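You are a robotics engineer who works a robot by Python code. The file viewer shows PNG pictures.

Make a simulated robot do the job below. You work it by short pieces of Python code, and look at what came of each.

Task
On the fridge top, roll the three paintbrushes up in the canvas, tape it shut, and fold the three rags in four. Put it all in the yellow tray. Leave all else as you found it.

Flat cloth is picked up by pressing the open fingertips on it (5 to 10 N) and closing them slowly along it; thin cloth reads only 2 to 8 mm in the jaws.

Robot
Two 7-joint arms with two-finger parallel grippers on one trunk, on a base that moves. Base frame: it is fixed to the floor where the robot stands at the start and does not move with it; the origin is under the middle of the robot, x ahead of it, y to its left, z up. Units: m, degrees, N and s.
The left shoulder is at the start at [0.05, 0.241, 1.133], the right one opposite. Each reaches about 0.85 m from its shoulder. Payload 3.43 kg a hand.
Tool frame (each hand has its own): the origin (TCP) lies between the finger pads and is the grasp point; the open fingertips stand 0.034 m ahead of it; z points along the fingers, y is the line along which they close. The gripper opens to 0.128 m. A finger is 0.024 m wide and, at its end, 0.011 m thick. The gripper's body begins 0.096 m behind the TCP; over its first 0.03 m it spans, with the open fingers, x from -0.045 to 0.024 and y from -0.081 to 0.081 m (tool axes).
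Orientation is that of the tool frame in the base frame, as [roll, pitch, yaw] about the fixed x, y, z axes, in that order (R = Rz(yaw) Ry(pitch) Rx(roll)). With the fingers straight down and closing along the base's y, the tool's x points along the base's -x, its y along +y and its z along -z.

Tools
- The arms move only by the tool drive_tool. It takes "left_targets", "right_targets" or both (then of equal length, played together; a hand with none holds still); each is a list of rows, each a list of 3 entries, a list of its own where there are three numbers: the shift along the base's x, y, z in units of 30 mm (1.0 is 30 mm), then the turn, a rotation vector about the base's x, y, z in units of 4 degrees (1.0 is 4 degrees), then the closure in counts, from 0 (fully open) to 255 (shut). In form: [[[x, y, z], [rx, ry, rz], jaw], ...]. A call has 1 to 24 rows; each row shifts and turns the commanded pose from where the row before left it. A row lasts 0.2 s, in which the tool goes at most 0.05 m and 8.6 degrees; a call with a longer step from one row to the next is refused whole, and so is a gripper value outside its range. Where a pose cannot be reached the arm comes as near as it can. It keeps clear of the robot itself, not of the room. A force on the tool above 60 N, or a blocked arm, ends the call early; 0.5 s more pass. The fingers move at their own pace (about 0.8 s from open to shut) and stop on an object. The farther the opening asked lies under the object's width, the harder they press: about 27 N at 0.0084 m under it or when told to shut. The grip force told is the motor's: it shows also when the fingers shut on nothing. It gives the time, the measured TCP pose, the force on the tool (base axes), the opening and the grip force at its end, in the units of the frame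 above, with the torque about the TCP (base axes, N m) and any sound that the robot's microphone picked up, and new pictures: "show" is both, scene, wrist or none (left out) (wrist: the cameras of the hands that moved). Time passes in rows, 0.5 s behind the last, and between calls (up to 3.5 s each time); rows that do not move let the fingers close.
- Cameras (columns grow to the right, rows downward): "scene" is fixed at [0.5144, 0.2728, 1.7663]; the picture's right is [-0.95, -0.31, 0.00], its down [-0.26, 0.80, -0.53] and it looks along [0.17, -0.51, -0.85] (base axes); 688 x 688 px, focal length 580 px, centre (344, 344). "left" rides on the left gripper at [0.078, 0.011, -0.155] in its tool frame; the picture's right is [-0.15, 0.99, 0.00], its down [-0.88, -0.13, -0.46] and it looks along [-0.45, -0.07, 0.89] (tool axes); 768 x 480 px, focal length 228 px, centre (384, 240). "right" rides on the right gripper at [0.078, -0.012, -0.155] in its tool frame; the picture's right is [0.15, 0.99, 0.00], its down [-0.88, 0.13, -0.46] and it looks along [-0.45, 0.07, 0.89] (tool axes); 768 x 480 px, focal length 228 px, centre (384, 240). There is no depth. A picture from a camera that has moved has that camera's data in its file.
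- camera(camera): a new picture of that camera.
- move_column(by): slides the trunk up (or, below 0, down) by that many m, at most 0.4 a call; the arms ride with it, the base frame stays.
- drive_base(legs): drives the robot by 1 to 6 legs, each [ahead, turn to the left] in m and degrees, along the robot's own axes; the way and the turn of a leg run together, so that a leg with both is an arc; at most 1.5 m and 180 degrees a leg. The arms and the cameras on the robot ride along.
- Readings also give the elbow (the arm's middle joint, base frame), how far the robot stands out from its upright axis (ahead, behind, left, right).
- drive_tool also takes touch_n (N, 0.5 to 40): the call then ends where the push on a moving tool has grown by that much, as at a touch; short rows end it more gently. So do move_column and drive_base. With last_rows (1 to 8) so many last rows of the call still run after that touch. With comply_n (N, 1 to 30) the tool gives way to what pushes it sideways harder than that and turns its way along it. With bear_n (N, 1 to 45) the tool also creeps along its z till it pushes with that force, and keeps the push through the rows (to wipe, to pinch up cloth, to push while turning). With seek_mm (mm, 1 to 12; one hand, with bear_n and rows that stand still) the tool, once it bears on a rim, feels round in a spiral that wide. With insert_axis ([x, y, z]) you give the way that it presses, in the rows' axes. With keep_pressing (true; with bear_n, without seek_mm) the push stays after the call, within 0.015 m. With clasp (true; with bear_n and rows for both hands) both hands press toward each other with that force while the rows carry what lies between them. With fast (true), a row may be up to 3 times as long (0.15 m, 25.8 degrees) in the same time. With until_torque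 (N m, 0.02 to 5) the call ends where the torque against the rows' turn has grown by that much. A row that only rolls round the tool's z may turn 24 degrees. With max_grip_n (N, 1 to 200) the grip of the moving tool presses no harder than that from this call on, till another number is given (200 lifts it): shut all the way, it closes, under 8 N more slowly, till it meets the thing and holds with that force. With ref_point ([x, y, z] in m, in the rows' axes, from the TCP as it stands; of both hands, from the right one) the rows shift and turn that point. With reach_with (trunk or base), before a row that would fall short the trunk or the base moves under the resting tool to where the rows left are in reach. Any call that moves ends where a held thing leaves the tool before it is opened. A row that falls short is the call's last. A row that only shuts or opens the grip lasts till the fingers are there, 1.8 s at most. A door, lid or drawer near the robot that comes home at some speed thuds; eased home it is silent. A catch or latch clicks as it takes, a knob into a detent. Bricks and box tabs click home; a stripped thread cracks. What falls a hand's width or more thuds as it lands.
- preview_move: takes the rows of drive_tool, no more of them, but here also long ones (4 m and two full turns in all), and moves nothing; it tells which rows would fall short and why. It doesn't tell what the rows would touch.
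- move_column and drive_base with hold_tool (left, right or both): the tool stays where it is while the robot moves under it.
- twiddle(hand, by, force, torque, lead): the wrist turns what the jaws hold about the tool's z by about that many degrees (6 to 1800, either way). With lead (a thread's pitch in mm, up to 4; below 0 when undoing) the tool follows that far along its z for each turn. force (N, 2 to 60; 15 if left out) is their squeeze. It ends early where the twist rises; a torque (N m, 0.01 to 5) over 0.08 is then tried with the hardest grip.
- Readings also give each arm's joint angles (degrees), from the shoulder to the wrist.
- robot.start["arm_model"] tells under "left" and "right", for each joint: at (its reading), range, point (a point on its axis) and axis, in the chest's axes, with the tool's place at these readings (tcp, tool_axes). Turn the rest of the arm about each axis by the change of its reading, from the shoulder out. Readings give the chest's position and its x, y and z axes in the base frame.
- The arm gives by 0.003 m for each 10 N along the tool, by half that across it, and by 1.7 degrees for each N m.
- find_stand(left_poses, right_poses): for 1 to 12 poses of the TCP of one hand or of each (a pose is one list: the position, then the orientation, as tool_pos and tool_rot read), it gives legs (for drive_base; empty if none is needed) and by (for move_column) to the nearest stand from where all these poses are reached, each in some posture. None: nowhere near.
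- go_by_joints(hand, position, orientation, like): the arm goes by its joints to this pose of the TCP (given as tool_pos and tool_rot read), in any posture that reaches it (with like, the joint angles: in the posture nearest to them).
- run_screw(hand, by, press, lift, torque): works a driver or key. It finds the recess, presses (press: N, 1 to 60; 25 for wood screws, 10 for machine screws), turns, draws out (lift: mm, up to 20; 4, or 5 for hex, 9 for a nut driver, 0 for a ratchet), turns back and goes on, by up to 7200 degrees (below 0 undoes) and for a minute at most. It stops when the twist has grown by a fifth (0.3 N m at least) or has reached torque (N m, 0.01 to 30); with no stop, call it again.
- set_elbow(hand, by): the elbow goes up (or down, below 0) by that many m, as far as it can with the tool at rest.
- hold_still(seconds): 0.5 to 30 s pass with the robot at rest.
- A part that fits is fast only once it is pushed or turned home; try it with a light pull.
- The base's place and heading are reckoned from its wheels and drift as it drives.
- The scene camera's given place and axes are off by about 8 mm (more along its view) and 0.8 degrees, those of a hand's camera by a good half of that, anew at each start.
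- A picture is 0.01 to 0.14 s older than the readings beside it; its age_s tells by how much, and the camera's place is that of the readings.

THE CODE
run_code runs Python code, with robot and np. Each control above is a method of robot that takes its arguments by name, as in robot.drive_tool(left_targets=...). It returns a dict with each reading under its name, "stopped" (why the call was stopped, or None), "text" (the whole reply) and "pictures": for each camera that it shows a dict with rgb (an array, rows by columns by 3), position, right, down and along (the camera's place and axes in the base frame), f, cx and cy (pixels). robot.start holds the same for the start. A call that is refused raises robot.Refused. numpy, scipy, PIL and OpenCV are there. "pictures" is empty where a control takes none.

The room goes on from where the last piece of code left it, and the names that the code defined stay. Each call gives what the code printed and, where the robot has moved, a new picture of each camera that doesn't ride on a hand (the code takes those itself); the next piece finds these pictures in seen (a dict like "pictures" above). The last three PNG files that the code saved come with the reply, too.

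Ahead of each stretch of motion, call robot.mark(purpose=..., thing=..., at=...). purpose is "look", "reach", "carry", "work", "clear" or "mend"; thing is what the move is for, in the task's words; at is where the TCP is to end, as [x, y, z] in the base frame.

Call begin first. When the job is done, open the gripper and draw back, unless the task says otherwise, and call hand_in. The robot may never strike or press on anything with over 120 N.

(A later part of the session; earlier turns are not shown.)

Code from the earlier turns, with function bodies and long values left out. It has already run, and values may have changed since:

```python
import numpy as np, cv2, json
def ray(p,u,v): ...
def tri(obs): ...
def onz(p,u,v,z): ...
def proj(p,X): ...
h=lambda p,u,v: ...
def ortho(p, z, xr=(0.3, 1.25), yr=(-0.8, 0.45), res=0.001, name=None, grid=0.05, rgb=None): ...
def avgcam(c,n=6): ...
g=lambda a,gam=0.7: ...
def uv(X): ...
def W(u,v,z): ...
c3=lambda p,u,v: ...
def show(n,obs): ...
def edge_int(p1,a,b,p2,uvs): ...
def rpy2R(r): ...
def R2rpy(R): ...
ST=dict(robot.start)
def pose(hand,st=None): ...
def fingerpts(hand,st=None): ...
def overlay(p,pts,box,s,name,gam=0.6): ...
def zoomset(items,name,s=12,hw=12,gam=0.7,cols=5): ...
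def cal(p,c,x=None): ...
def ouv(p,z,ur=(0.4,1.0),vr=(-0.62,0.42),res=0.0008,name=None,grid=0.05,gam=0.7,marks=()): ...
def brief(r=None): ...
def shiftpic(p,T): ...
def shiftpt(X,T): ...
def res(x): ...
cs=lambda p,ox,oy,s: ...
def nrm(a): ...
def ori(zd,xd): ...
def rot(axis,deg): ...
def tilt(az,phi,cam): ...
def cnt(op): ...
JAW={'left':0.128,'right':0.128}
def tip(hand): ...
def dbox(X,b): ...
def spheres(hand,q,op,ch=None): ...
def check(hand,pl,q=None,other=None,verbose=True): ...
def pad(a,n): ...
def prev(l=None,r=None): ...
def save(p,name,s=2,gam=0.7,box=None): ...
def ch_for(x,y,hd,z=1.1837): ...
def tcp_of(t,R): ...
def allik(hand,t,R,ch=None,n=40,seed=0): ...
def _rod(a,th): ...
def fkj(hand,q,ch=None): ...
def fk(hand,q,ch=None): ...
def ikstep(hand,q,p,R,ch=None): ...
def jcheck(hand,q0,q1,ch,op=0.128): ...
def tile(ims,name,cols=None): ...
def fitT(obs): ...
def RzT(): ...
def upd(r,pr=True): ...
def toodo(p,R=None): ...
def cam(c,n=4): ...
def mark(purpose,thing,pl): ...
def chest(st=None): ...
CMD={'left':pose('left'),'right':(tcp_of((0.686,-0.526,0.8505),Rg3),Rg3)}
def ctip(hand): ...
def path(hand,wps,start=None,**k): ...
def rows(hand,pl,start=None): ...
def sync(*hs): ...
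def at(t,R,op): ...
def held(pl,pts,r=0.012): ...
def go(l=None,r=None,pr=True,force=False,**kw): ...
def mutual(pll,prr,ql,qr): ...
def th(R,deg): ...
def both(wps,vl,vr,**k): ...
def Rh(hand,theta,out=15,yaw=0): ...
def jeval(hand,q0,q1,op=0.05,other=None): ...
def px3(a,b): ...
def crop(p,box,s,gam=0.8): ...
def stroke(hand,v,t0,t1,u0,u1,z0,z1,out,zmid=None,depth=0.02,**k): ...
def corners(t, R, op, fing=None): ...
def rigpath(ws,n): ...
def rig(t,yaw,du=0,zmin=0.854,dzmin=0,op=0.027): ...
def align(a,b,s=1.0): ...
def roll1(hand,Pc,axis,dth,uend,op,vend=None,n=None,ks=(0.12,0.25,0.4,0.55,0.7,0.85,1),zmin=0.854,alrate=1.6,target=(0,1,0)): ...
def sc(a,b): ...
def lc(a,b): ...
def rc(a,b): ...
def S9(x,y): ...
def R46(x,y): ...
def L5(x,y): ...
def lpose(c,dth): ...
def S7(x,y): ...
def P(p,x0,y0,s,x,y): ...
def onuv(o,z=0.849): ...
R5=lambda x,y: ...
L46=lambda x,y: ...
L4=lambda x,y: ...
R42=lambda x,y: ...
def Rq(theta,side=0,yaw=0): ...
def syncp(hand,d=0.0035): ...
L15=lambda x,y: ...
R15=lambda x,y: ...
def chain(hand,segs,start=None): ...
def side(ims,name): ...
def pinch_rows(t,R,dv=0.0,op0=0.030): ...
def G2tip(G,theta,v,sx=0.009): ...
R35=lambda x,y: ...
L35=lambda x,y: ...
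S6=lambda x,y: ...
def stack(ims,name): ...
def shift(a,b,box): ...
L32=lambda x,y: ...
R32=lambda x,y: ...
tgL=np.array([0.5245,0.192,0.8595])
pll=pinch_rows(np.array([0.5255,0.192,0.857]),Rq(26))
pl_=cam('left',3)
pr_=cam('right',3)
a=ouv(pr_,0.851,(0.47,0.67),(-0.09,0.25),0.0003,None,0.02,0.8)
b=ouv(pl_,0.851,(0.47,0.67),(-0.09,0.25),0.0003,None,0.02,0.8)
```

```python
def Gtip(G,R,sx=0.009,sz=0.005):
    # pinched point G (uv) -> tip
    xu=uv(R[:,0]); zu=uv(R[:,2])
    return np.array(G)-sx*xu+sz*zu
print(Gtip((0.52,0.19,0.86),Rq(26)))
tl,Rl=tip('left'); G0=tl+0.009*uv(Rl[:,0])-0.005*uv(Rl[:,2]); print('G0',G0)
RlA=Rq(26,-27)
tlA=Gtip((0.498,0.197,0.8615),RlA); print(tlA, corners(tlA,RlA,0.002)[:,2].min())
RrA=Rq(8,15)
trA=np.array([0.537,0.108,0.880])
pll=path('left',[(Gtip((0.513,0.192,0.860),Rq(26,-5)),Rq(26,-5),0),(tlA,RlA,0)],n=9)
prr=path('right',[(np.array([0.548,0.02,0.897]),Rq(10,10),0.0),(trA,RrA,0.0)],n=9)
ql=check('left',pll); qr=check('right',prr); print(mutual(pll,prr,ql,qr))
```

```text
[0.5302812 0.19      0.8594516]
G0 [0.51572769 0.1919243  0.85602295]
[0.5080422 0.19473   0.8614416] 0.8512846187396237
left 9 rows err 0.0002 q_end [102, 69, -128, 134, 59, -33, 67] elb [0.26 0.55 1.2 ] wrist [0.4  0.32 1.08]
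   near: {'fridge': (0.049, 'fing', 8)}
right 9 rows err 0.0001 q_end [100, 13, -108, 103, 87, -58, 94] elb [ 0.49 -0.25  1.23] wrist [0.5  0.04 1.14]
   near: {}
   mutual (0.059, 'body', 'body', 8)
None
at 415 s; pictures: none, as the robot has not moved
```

```python
tlA=Gtip((0.498,0.197,0.863),RlA)
pll=path('left',[(Gtip((0.513,0.192,0.861),Rq(26,-5)),Rq(26,-5),0),(tlA,RlA,0)],n=9)
mark('work','canvas',prr)
r=go(l=pll,r=prr)
pl_=cam('left',3); pr_=cam('right',3)
a=ouv(pr_,0.851,(0.47,0.67),(-0.09,0.25),0.0003,None,0.02,0.8)
b=ouv(pl_,0.851,(0.47,0.67),(-0.09,0.25),0.0003,None,0.02,0.8)
stack([a,b],'ab.png')
side([crop(pl_,(250,100,550,300),3),crop(pr_,(230,100,530,300),3)],'a.png')
```

```text
left tip [0.5064 0.1957 0.8627] z [ 0.39 -0.45 -0.8 ] x [-0.9   0.   -0.43] open 0.0016 g 26.9 F [ 0.7 -0.8  1.1] elb [0.26 0.56 1.19] q [99, 70, -124, 134, 60, -35, 65]
right tip [0.5354 0.1079 0.8788] z [ 0.13  0.25 -0.96] x [-0.99 -0.   -0.13] open 0.0 g 21.1 F [-0.4 -2.   1.6] elb [ 0.49 -0.25  1.23] q [99, 12, -108, 103, 86, -58, 94]
t 417.3 chest [ 0.1193 -0.0016  1.1826]
  > left joints allow a turn about the tool's z of: [250.0, -110.0]
  > right joints allow a turn about the tool's z of: [80.0, -260.0]
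  > stops so far: 1
at 417 s; pictures: scene, ab.png, a.png
```

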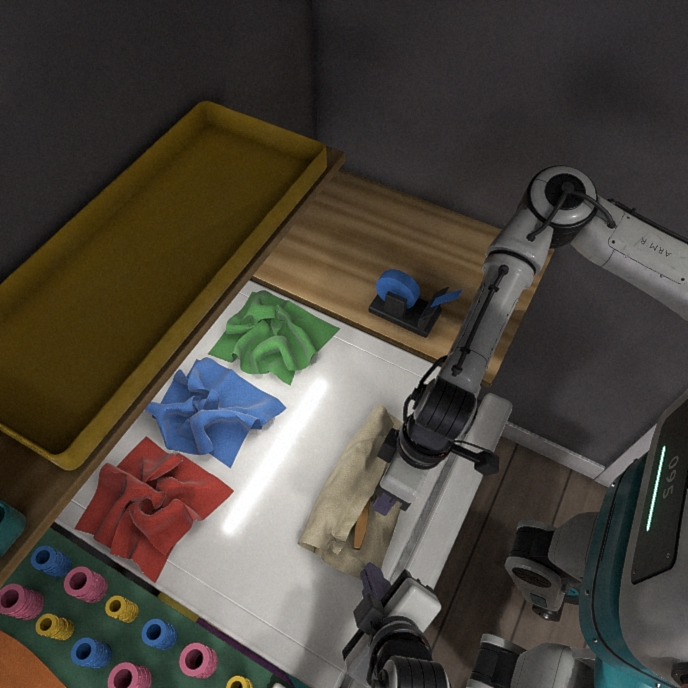

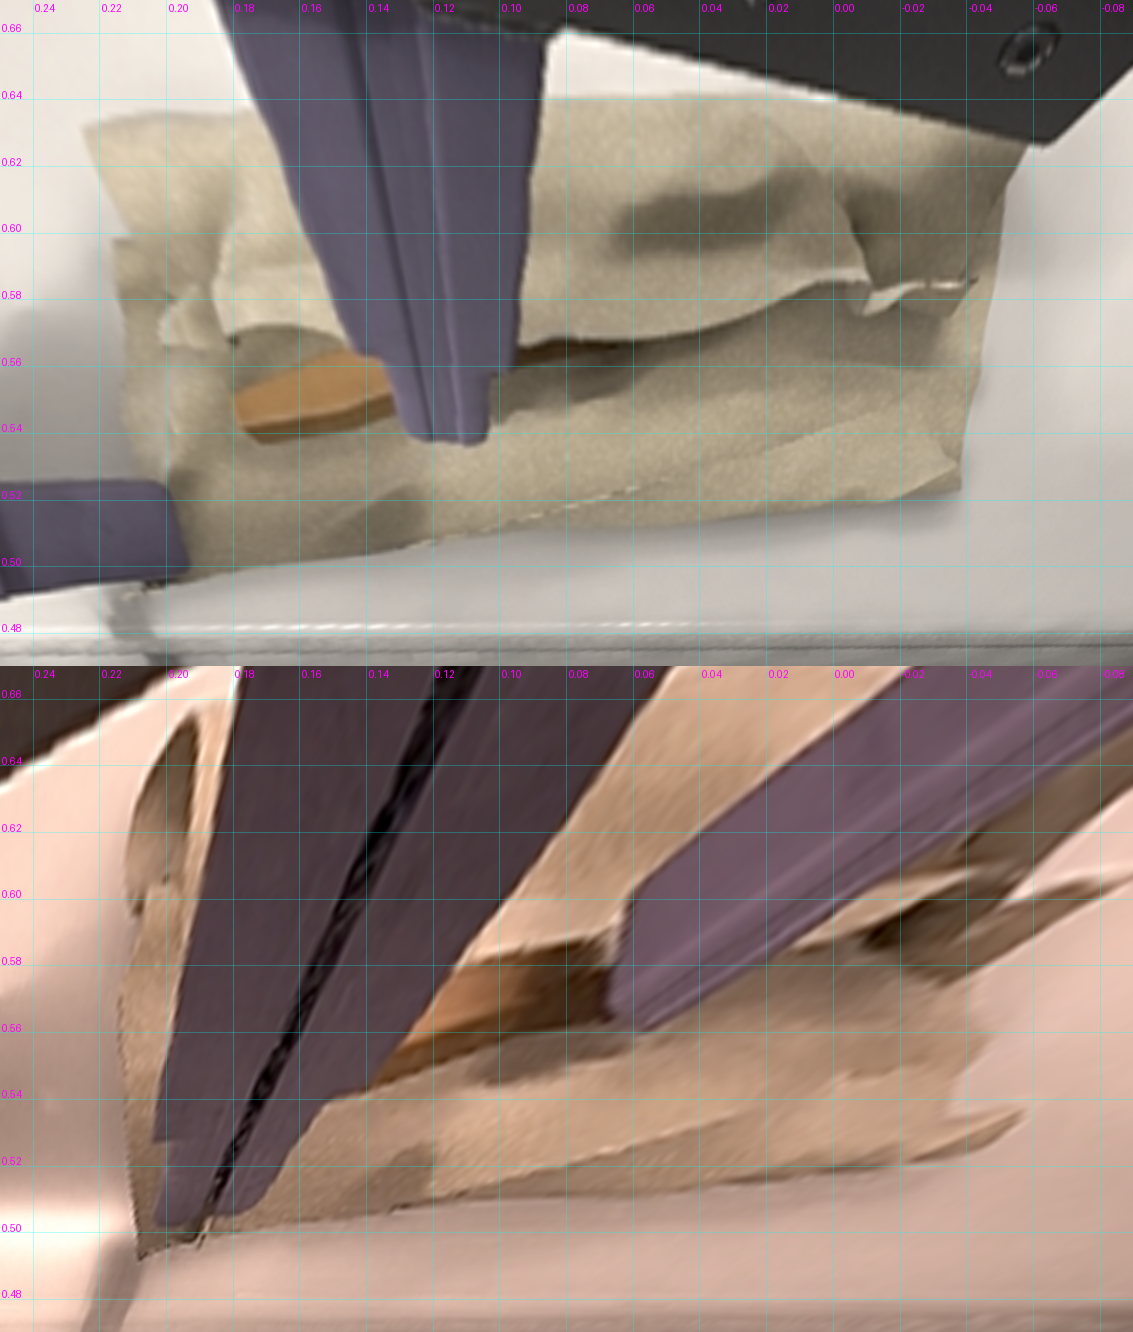

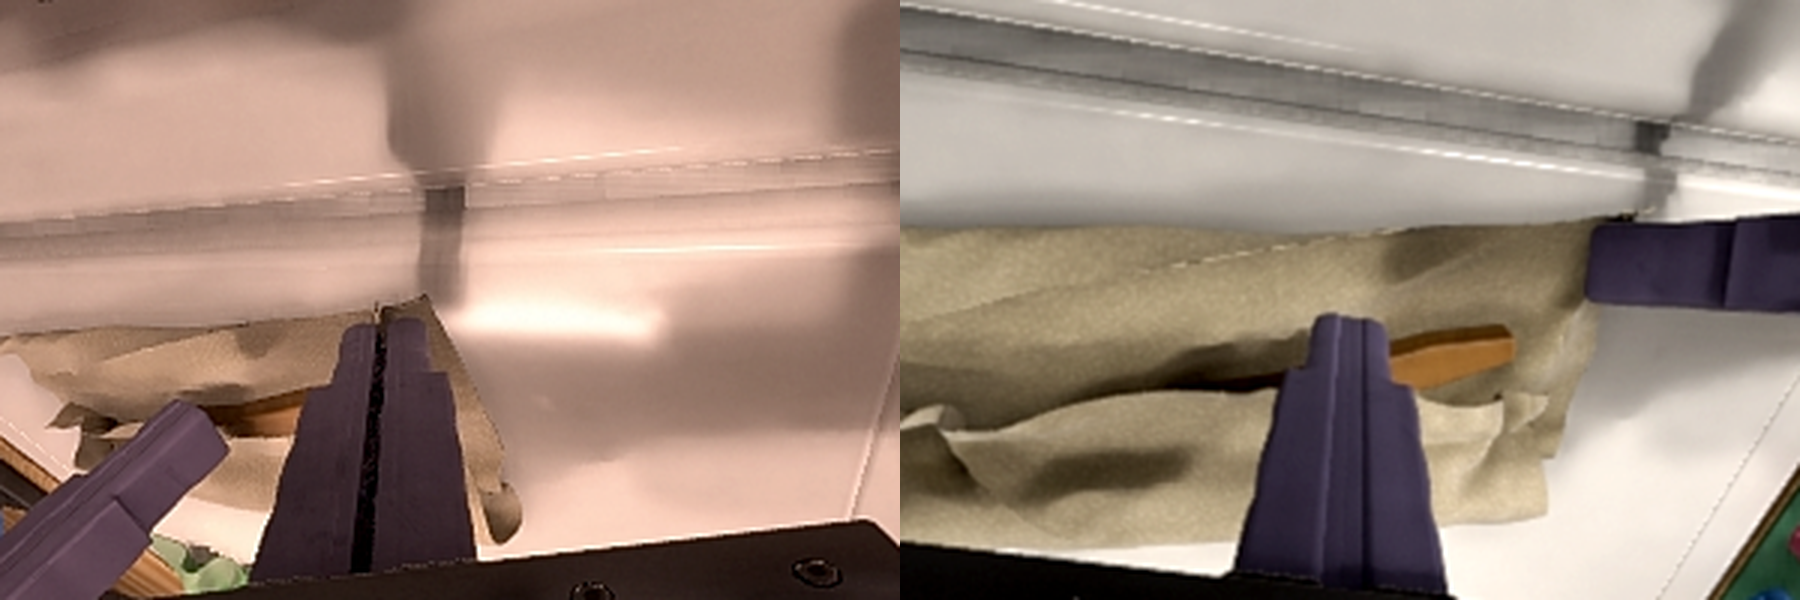

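```python
def tz(R,zlow,op=0.0):
    c=corners(np.array([0.5,0.0,0.0]),R,op); return zlow-c[:,2].min()
zl=0.8535
def pp_(u,v,R,dz=0,op=0.0): return (np.array([u,v,tz(R,zl)+dz]),R,op)
R1_,R2_,R3_=Rq(6,15),Rq(4,7),Rq(3,0)
prr=chain('right',[([pp_(0.529,0.113,R1_,0.006),pp_(0.526,0.110,R1_)],3),
  ([pp_(0.513,0.088,R1_),pp_(0.506,0.05,R2_),pp_(0.505,0.0,R3_),pp_(0.506,-0.052,R3_)],13),
  ([pp_(0.510,-0.058,Rq(8),0.008),(np.array([0.522,-0.035,0.885]),Rq(22),0.03)],4)])
qr=check('right',prr)
pll=[CMD['left']+(0,)]*len(prr)
ql=check('left',pll); mutual(pll,prr,ql,qr)
mark('work','canvas',prr)
r=go(r=prr)
pl_=cam('left',3); pr_=cam('right',3)
a=ouv(pr_,0.851,(0.47,0.67),(-0.09,0.25),0.0003,None,0.02,0.8)
b=ouv(pl_,0.851,(0.47,0.67),(-0.09,0.25),0.0003,None,0.02,0.8)
stack([a,b],'ab.png')
side([crop(pl_,(200,100,500,300),3),crop(pr_,(300,100,600,300),3)],'a.png')
```

```text
right 20 rows err 0.0001 q_end [108, 22, -117, 128, 69, -72, 113] elb [ 0.47 -0.3   1.26] wrist [ 0.42 -0.04  1.14]
   near: {}
left 20 rows err 0.0 q_end [98, 70, -124, 134, 59, -34, 65] elb [0.26 0.56 1.19] wrist [0.4  0.32 1.08]
   near: {}
   mutual (0.051, 'body', 'body', 1)
left tip [0.5063 0.1955 0.8628] z [ 0.38 -0.45 -0.81] x [-0.9   0.   -0.43] open 0.0016 g 27.5 F [-0.6  0.4  2.1] elb [0.26 0.56 1.19] q [96, 71, -122, 134, 60, -36, 64]
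right tip [ 0.5209 -0.035   0.8836] z [ 0.37 -0.   -0.93] x [-0.93 -0.   -0.37] open 0.0301 g 0.0 F [-1.6 -2.2  0.8] elb [ 0.47 -0.3   1.27] q [108, 22, -117, 128, 70, -71, 113]
t 421.7 chest [ 0.1193 -0.0015  1.1832]
  > right joints allow a turn about the tool's z of: [80.0, -300.0]
  > stops so far: 1
at 422 s; pictures: scene, ab.png, a.png
```

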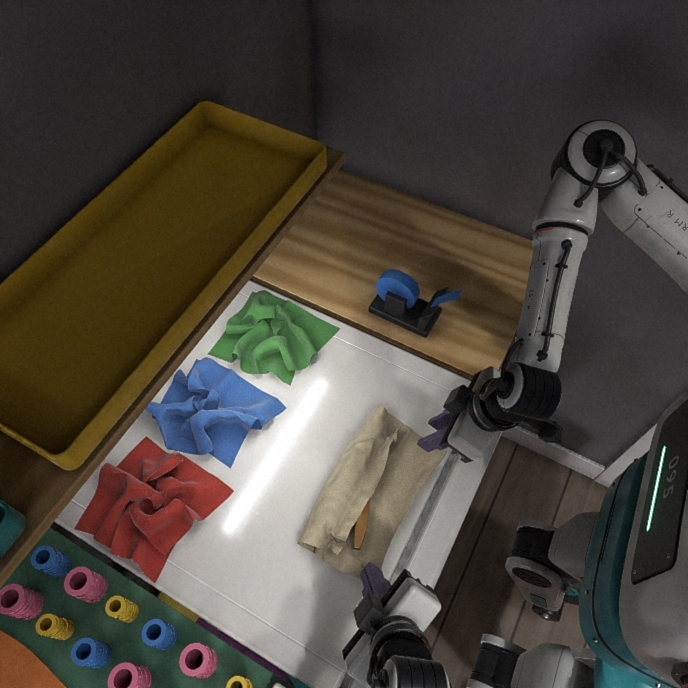

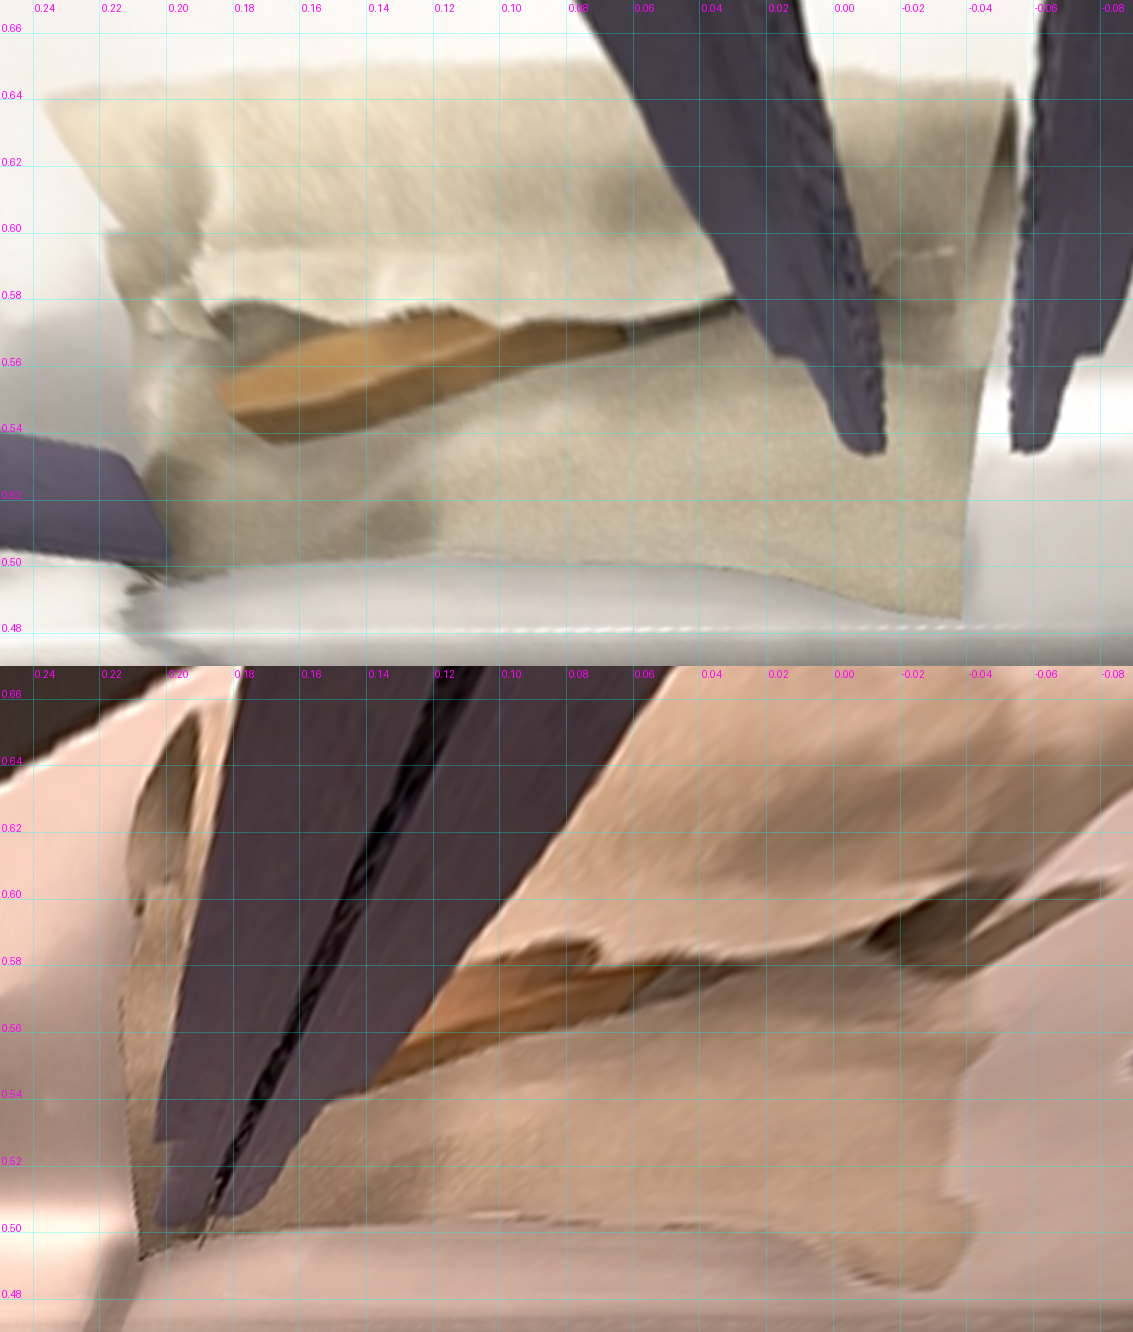

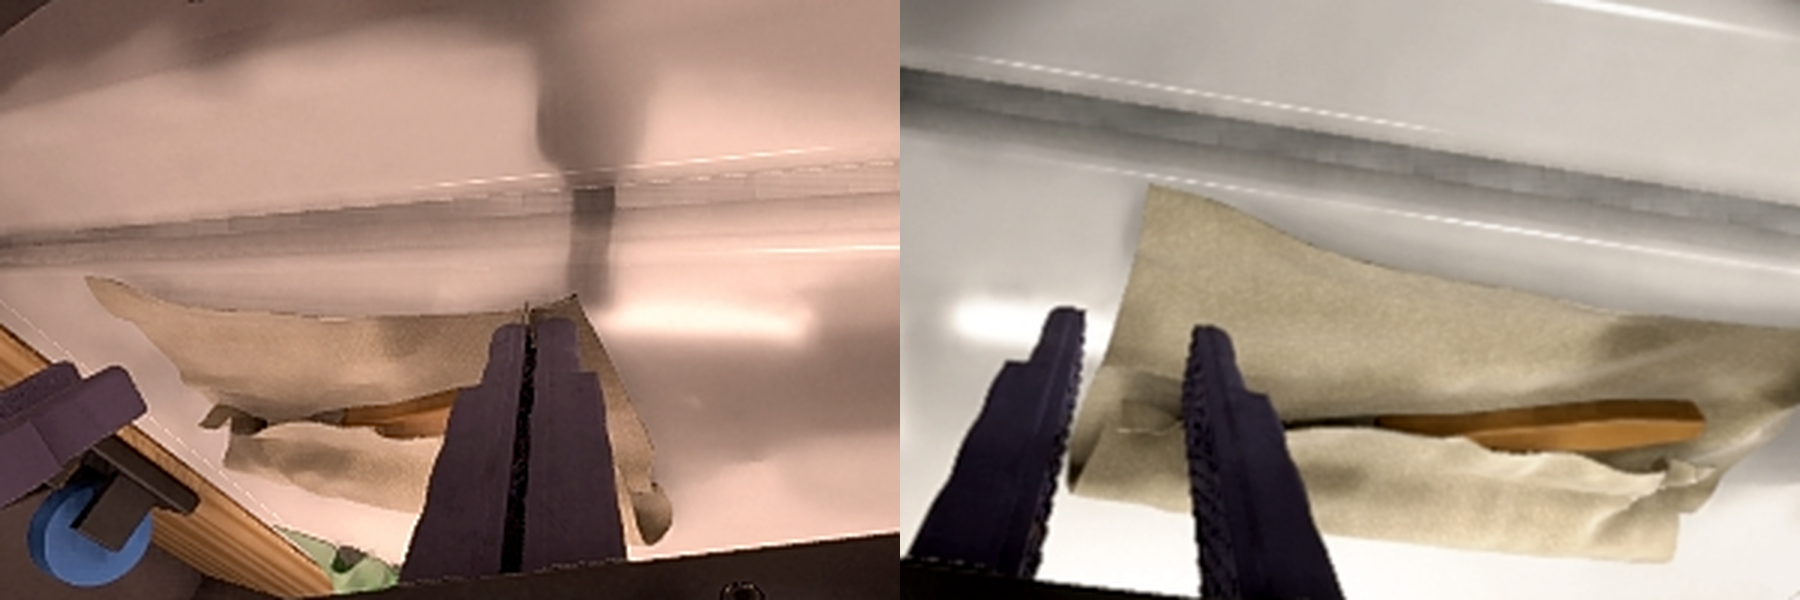

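```python
RlB=Rq(26,-5); tlB=Gtip((0.499,0.196,0.8605),RlB)
pll=path('left',[(tlB,RlB,0)],n=6)
RrB=Rq(26)
prr=path('right',[(np.array([0.511,-0.017,0.872]),Rq(25),0.03),(np.array([0.5085,-0.0145,0.8595]),RrB,0.03)],n=6)
ql=check('left',pll); qr=check('right',prr); mutual(pll,prr,ql,qr)
mark('reach','canvas',prr)
r=go(l=pll,r=prr)
prr=pinch_rows(np.array([0.5095,-0.0145,0.857]),RrB,0.010)
r=go(r=prr,bear_n=7)
syncp('right')
pl_=cam('left',3); pr_=cam('right',3)
side([crop(pl_,(150,100,450,300),3),crop(pr_,(320,100,620,300),3)],'a.png')
```

```text
left 6 rows err 0.0 q_end [97, 50, -117, 138, 48, -67, 95] elb [0.35 0.5  1.2 ] wrist [0.39 0.22 1.1 ]
   near: {}
right 6 rows err 0.0001 q_end [104, 15, -119, 128, 60, -75, 124] elb [ 0.48 -0.26  1.24] wrist [ 0.39 -0.01  1.1 ]
   near: {}
   mutual (0.076, 'body', 'body', 5)
left tip [0.5072 0.1959 0.8605] z [ 0.43 -0.09 -0.9 ] x [-0.9  -0.   -0.43] open 0.0016 g 26.7 F [-0.2  0.9  0.9] elb [0.35 0.5  1.2 ] q [97, 50, -117, 138, 49, -68, 95]
right tip [ 0.507  -0.0148  0.8577] z [ 0.43 -0.   -0.9 ] x [-0.9  -0.   -0.43] open 0.0301 g 0.0 F [-1.7 -0.8  1.1] elb [ 0.48 -0.26  1.25] q [104, 14, -120, 128, 61, -74, 124]
t 423.4 chest [ 0.1192 -0.0014  1.1823]
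  > left joints allow a turn about the tool's z of: [290.0, -90.0]
  > right joints allow a turn about the tool's z of: [80.0, -190.0]
  > stops so far: 1
left tip [0.5071 0.1959 0.8603] z [ 0.43 -0.09 -0.9 ] x [-0.9  -0.   -0.43] open 0.0016 g 27.3 F [-0.1  0.9  0.9] elb [0.35 0.5  1.2 ] q [97, 50, -117, 138, 49, -67, 95]
right tip [ 0.5086 -0.0049  0.8563] z [ 0.44 -0.   -0.9 ] x [-0.9  -0.   -0.44] open 0.0073 g 7.1 F [-1.1 -3.2  6.8] elb [ 0.48 -0.25  1.24] q [103, 12, -119, 127, 61, -75, 125]
t 425.7 chest [ 0.119  -0.0015  1.1824]
  > right joints allow a turn about the tool's z of: [80.0, -190.0]
  > stops so far: 1
at 426 s; pictures: scene, a.png
```

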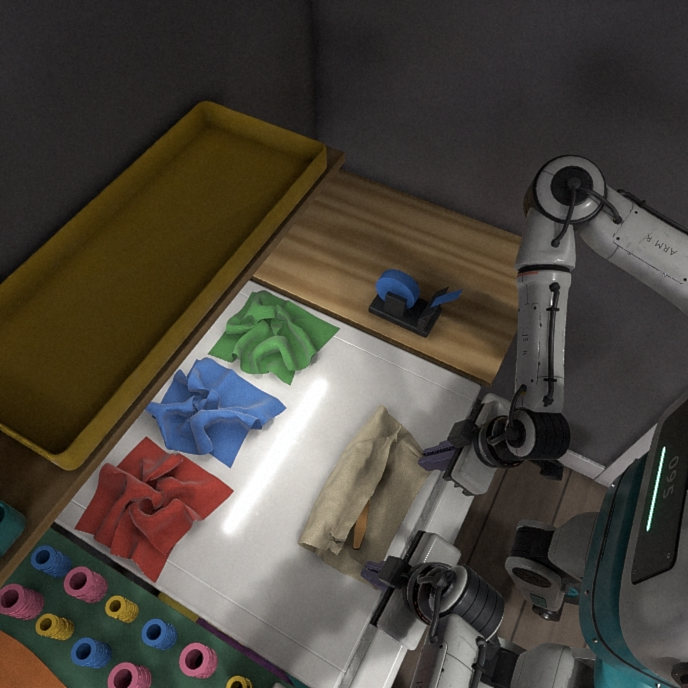

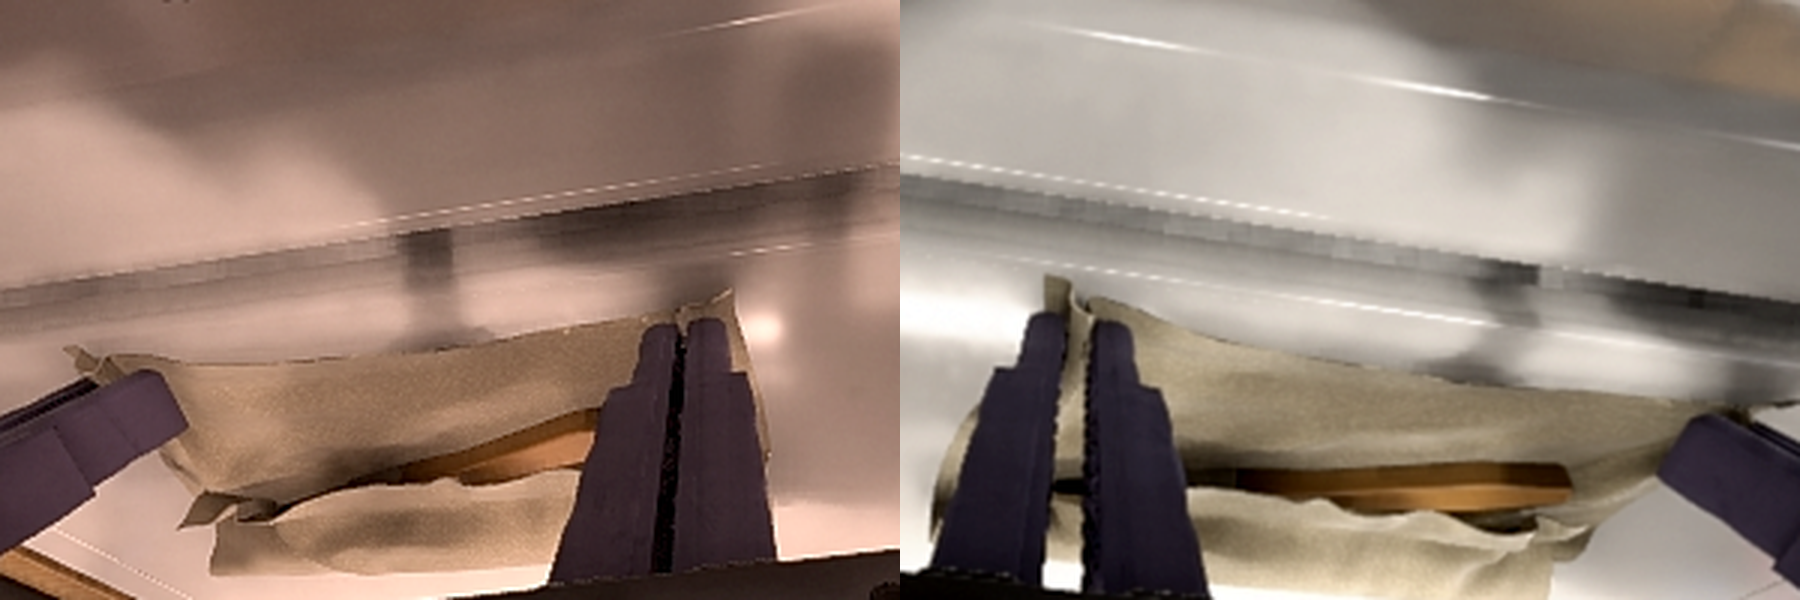

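```python
r=robot.hold_still(seconds=0.5); upd(r)
print(ST['right_opening'],ST['right_grasp_force'],ST['right_force'],tip('right')[0])
pr_=cam('right',3)
save(pr_,'a.png',8,0.9,box=(330,170,440,250))
for h_ in ['left','right']:
    t_,R__=ctip(h_); print(h_,t_+0.009*uv(R__[:,0])-0.005*uv(R__[:,2]))
```

```text
left tip [0.5071 0.1959 0.8604] z [ 0.43 -0.09 -0.9 ] x [-0.9  -0.   -0.43] open 0.0016 g 27.0 F [-0.1  1.   0.9] elb [0.35 0.5  1.2 ] q [97, 50, -117, 138, 49, -67, 95]
right tip [ 0.5086 -0.0049  0.8563] z [ 0.44 -0.   -0.9 ] x [-0.9  -0.   -0.44] open 0.0073 g 7.8 F [-0.9 -3.1  6.8] elb [ 0.48 -0.25  1.24] q [103, 12, -119, 127, 61, -75, 125]
t 426.2 chest [ 0.119  -0.0015  1.1824]
  > stops so far: 1
0.0073 7.8 [-1.5, -2.9, 6.8] [ 0.50859609 -0.00494725  0.85629326]
left [0.499  0.196  0.8605]
right [ 0.49985816 -0.00495528  0.85366586]
at 426 s; pictures: scene, a.png
```

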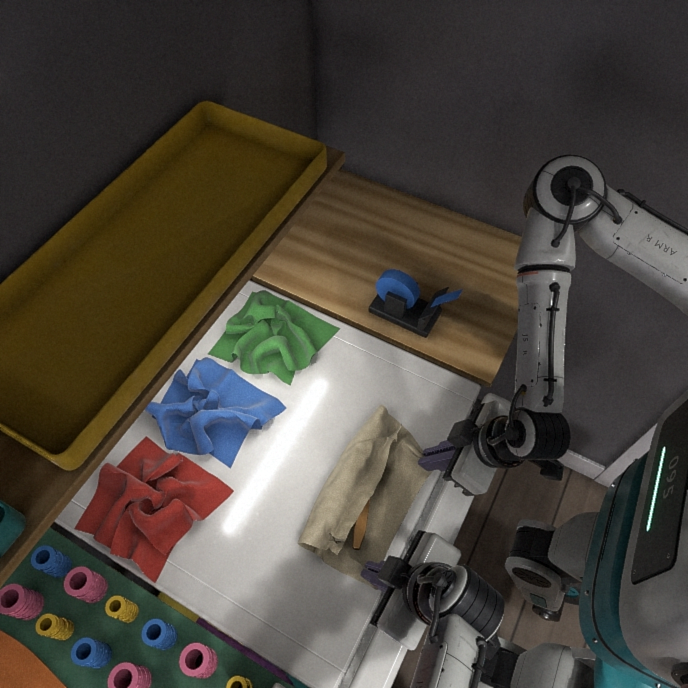

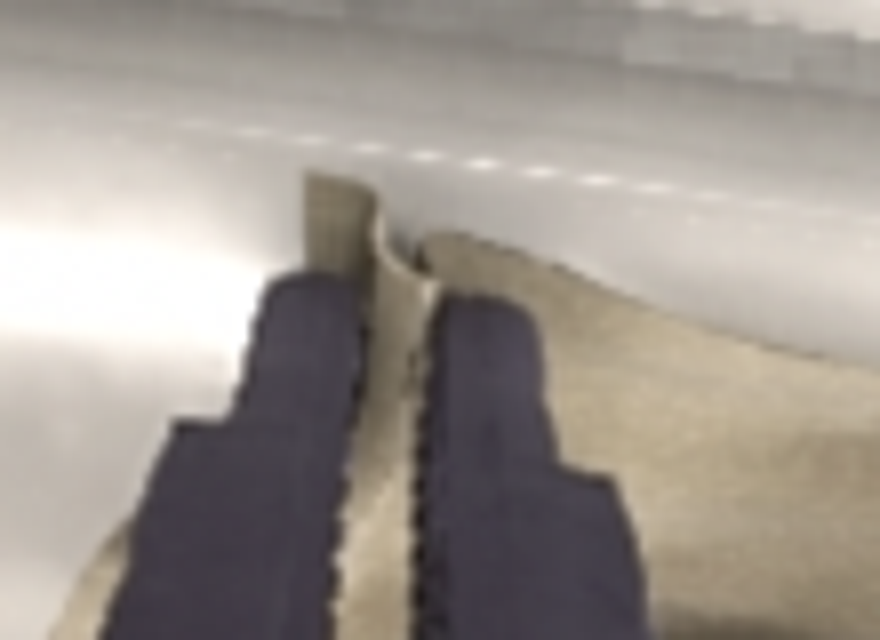

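```python
print(JAW, [w[2] for w in prr])
mark('reach','canvas',prr)
r=robot.drive_tool(right_targets=[[[0,0,0],[0,0,0],255]]*2); upd(r)
print(r['text'][:1500])
print(ST['right_opening'],ST['right_grasp_force'],ST['right_force'],tip('right')[0])
pr_=cam('right',3)
save(pr_,'a.png',8,0.9,box=(330,170,440,250))
```

```text
{'left': 0.0, 'right': 0} [0.03, 0.03, 0.03, 0.025199999999999997, 0.0204, 0.0156, 0.010799999999999999, 0.006, 0, 0, 0]
left tip [0.5071 0.1959 0.8603] z [ 0.43 -0.09 -0.9 ] x [-0.9  -0.   -0.43] open 0.0016 g 26.5 F [0. 1. 1.] elb [0.35 0.5  1.2 ] q [97, 50, -117, 138, 49, -67, 95]
right tip [ 0.5086 -0.0049  0.8563] z [ 0.44 -0.   -0.9 ] x [-0.9  -0.   -0.44] open 0.0073 g 7.3 F [-0.9 -3.1  6.9] elb [ 0.48 -0.25  1.24] q [103, 12, -119, 127, 61, -75, 125]
t 426.7 chest [ 0.119  -0.0015  1.1824]
  > right joints allow a turn about the tool's z of: [80.0, -190.0]
  > stops so far: 1
clock: 426.7
left_tool_pos: [0.5221, 0.1068, 0.8909]
left_tool_rot: [-174.9, 25.5, 169.7]
left_force: [0.2, 1.0, 1.0]
left_mean force: [0.15, 0.93, 0.88]
left_moment: [-0.02, 0.12, -0.04]
left_opening: 0.0016
left_grasp_force: 26.5
left_joint angles: [96.9, 49.9, -117.1, 138.3, 49.1, -67.4, 94.7]
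left_elbow: [0.44, 0.43, 1.199]
right_tool_pos: [0.4861, -0.0938, 0.8868]
right_tool_rot: [-179.9, 26.2, 169.6]
right_force: [-1.5, -2.9, 6.9]
right_mean force: [-1.53, -2.89, 6.83]
right_moment: [0.11, -0.05, 0.17]
right_opening: 0.0073
right_grasp_force: 7.3
right_joint angles: [103.3, 12.5, -119.1, 126.7, 60.7, -74.8, 124.6]
right_elbow: [0.432, -0.333, 1.244]
right joints allow a turn about the tool's z of: [80.0, -190.0]
trunk travel left (down, up): [-0.354, 0.047]
robot x, y, heading: [0.1208, -0.0012, -7.0]
stands out: [0.41, 0.28, 0.54, 0.36]
chest position: [0.1206, -0.0007, 1.1824]
chest axes: [[0.9923, -0.1243, 0.0003], [0.1243, 0.9923, 0.0001], [-0.0003, 0.0, 1.0]]
stops so far: 1
0.0073 7.3 [-1.5, -2.9, 6.9] [ 0.50859609 -0.00494725  0.85629326]
at 427 s; pictures: scene, a.png
```

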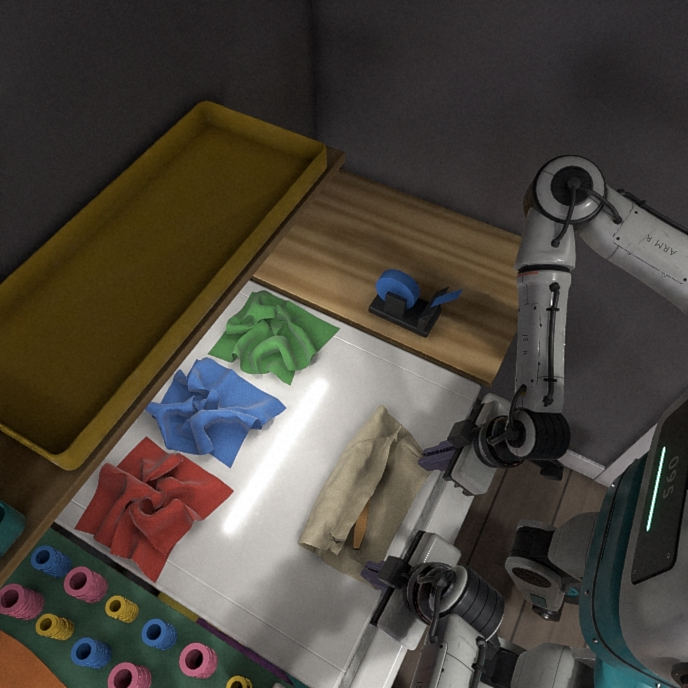

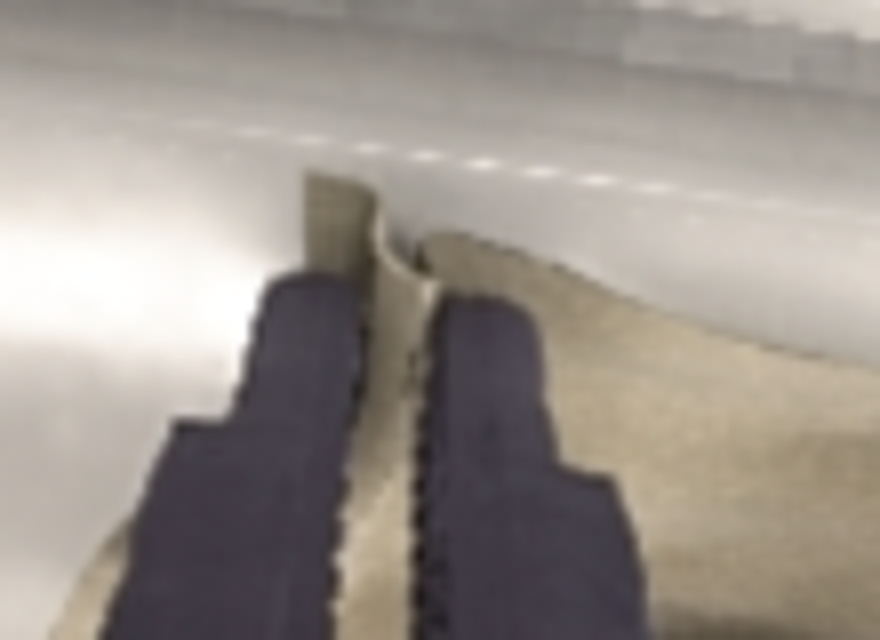

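```python
r=robot.drive_tool(right_targets=[[[0,0,0],[0,0,0],255]]*2,max_grip_n=200); upd(r)
print(ST['right_opening'],ST['right_grasp_force'],ST['right_force'],tip('right')[0])
```

```text
left tip [0.5071 0.1959 0.8604] z [ 0.43 -0.09 -0.9 ] x [-0.9  -0.   -0.43] open 0.0016 g 27.2 F [0. 1. 1.] elb [0.35 0.5  1.2 ] q [97, 50, -117, 138, 49, -67, 95]
right tip [ 0.5086 -0.0049  0.8563] z [ 0.44 -0.   -0.9 ] x [-0.9  -0.   -0.44] open 0.0073 g 7.3 F [-0.9 -3.1  6.8] elb [ 0.48 -0.25  1.24] q [103, 12, -119, 127, 61, -75, 125]
t 427.2 chest [ 0.119  -0.0015  1.1824]
  > right joints allow a turn about the tool's z of: [80.0, -190.0]
  > stops so far: 1
0.0073 7.3 [-1.5, -2.9, 6.8] [ 0.50859609 -0.00494725  0.85629326]
at 427 s; pictures: scene
```

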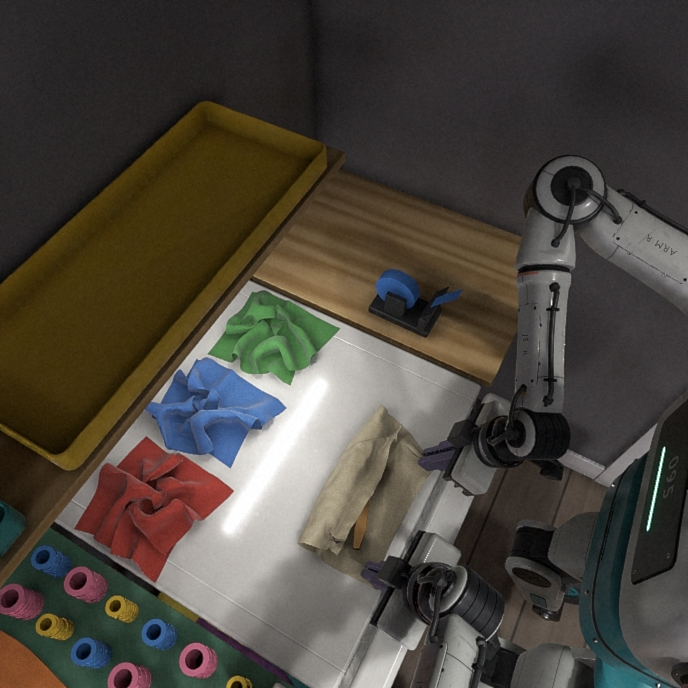

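```python
mark('mend','canvas',prr)
r=robot.drive_tool(right_targets=[[[0,0,0],[0,0,0],232],[[0,0,0],[0,0,0],255],[[0,0,0],[0,0,0],255]]); upd(r)
print(ST['right_opening'],ST['right_grasp_force'],ST['right_force'],tip('right')[0])
pr_=cam('right',3)
save(pr_,'a.png',8,0.9,box=(330,170,440,250))
```

```text
left tip [0.5072 0.1959 0.8603] z [ 0.43 -0.09 -0.9 ] x [-0.9  -0.   -0.43] open 0.0016 g 27.1 F [-0.   1.1  0.9] elb [0.35 0.5  1.2 ] q [97, 50, -117, 138, 49, -67, 95]
right tip [ 0.5085 -0.0048  0.8566] z [ 0.44 -0.   -0.9 ] x [-0.9  -0.   -0.44] open 0.0063 g 15.3 F [-1.5 -1.6  2. ] elb [ 0.48 -0.25  1.24] q [103, 13, -119, 127, 61, -75, 124]
t 429.2 chest [ 0.1193 -0.0015  1.1823]
  > right joints allow a turn about the tool's z of: [80.0, -190.0]
  > stops so far: 1
0.0063 15.3 [-1.8, -1.3, 2.0] [ 0.50845315 -0.00475072  0.85664105]
at 429 s; pictures: scene, a.png
```

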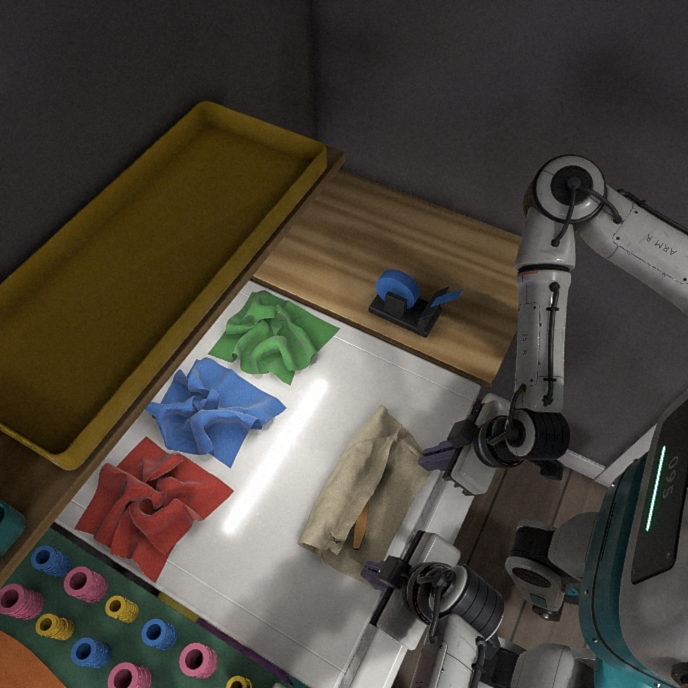

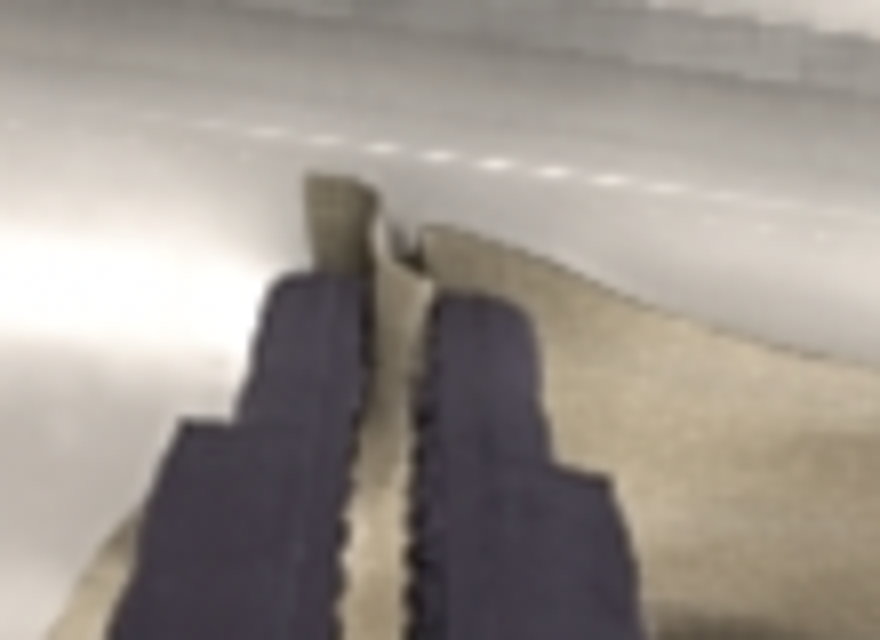

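```python
syncp('right',0.0005); JAW['right']=0.0
def Gof(hand,cmd=True):
    t_,R__=(ctip(hand) if cmd else tip(hand)); return t_+0.009*uv(R__[:,0])-0.005*uv(R__[:,2])
print(Gof('left'),Gof('right'))
def arcw(hand,v0,v1,sd,rad):
    w=[]
    for f_,ang,th_ in [(0.15,168,24),(0.35,152,20),(0.55,135,15),(0.78,117,10),(1.0,100,5)]:
        a_=np.radians(ang); R__=Rq(th_,sd)
        G=(0.585+rad*np.cos(a_),v0+(v1-v0)*min(1,f_*1.5),0.851+rad*np.sin(a_))
        w.append((Gtip(G,R__),R__,0.0))
    return w
pll=path('left',arcw('left',0.196,0.186,-4,0.087),n=13)
prr=path('right',arcw('right',-0.005,-0.0145,2,0.088),n=13)
ql=check('left',pll); qr=check('right',prr); mutual(pll,prr,ql,qr)
mark('work','canvas',prr)
r=go(l=pll,r=prr)
print(Gof('left',False),Gof('right',False))
ps=cam('scene',3);pl_=cam('left',3); pr_=cam('right',3)
stack([crop(pl_,(150,130,500,330),4),crop(pr_,(280,130,630,330),4)],'a.png')
save(ps,'s.png',5,0.9,box=(270,380,470,600))
```

```text
[0.499  0.196  0.8605] [ 0.49839114 -0.00475611  0.85674005]
left 13 rows err 0.0001 q_end [107, 37, -108, 104, 99, -74, 61] elb [0.39 0.45 1.25] wrist [0.56 0.2  1.2 ]
   near: {}
right 13 rows err 0.0001 q_end [109, 23, -110, 100, 101, -72, 77] elb [ 0.47 -0.3   1.27] wrist [ 0.56 -0.02  1.2 ]
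   near: {}
   mutual (0.067, 'body', 'body', 0)
left tip [0.5769 0.186  0.9329] z [ 0.08 -0.06 -0.99] x [-1.   -0.   -0.08] open 0.0016 g 26.8 F [-2.1 -0.6  0.5] elb [0.39 0.45 1.24] q [105, 38, -106, 104, 98, -76, 61]
right tip [ 0.5791 -0.0144  0.9316] z [ 0.09  0.03 -1.  ] x [-1.   -0.   -0.09] open 0.0063 g 15.5 F [-1.3 -1.1  0.9] elb [ 0.47 -0.3   1.26] q [107, 23, -108, 100, 99, -74, 78]
t 432.3 chest [ 0.1192 -0.0015  1.1832]
  > left joints allow a turn about the tool's z of: [230.0, -110.0]
  > right joints allow a turn about the tool's z of: [110.0, -250.0]
  > stops so far: 1
[0.56756179 0.18625085 0.93711443] [ 0.56974001 -0.01456635  0.93583979]
at 432 s; pictures: scene, a.png, s.png
```

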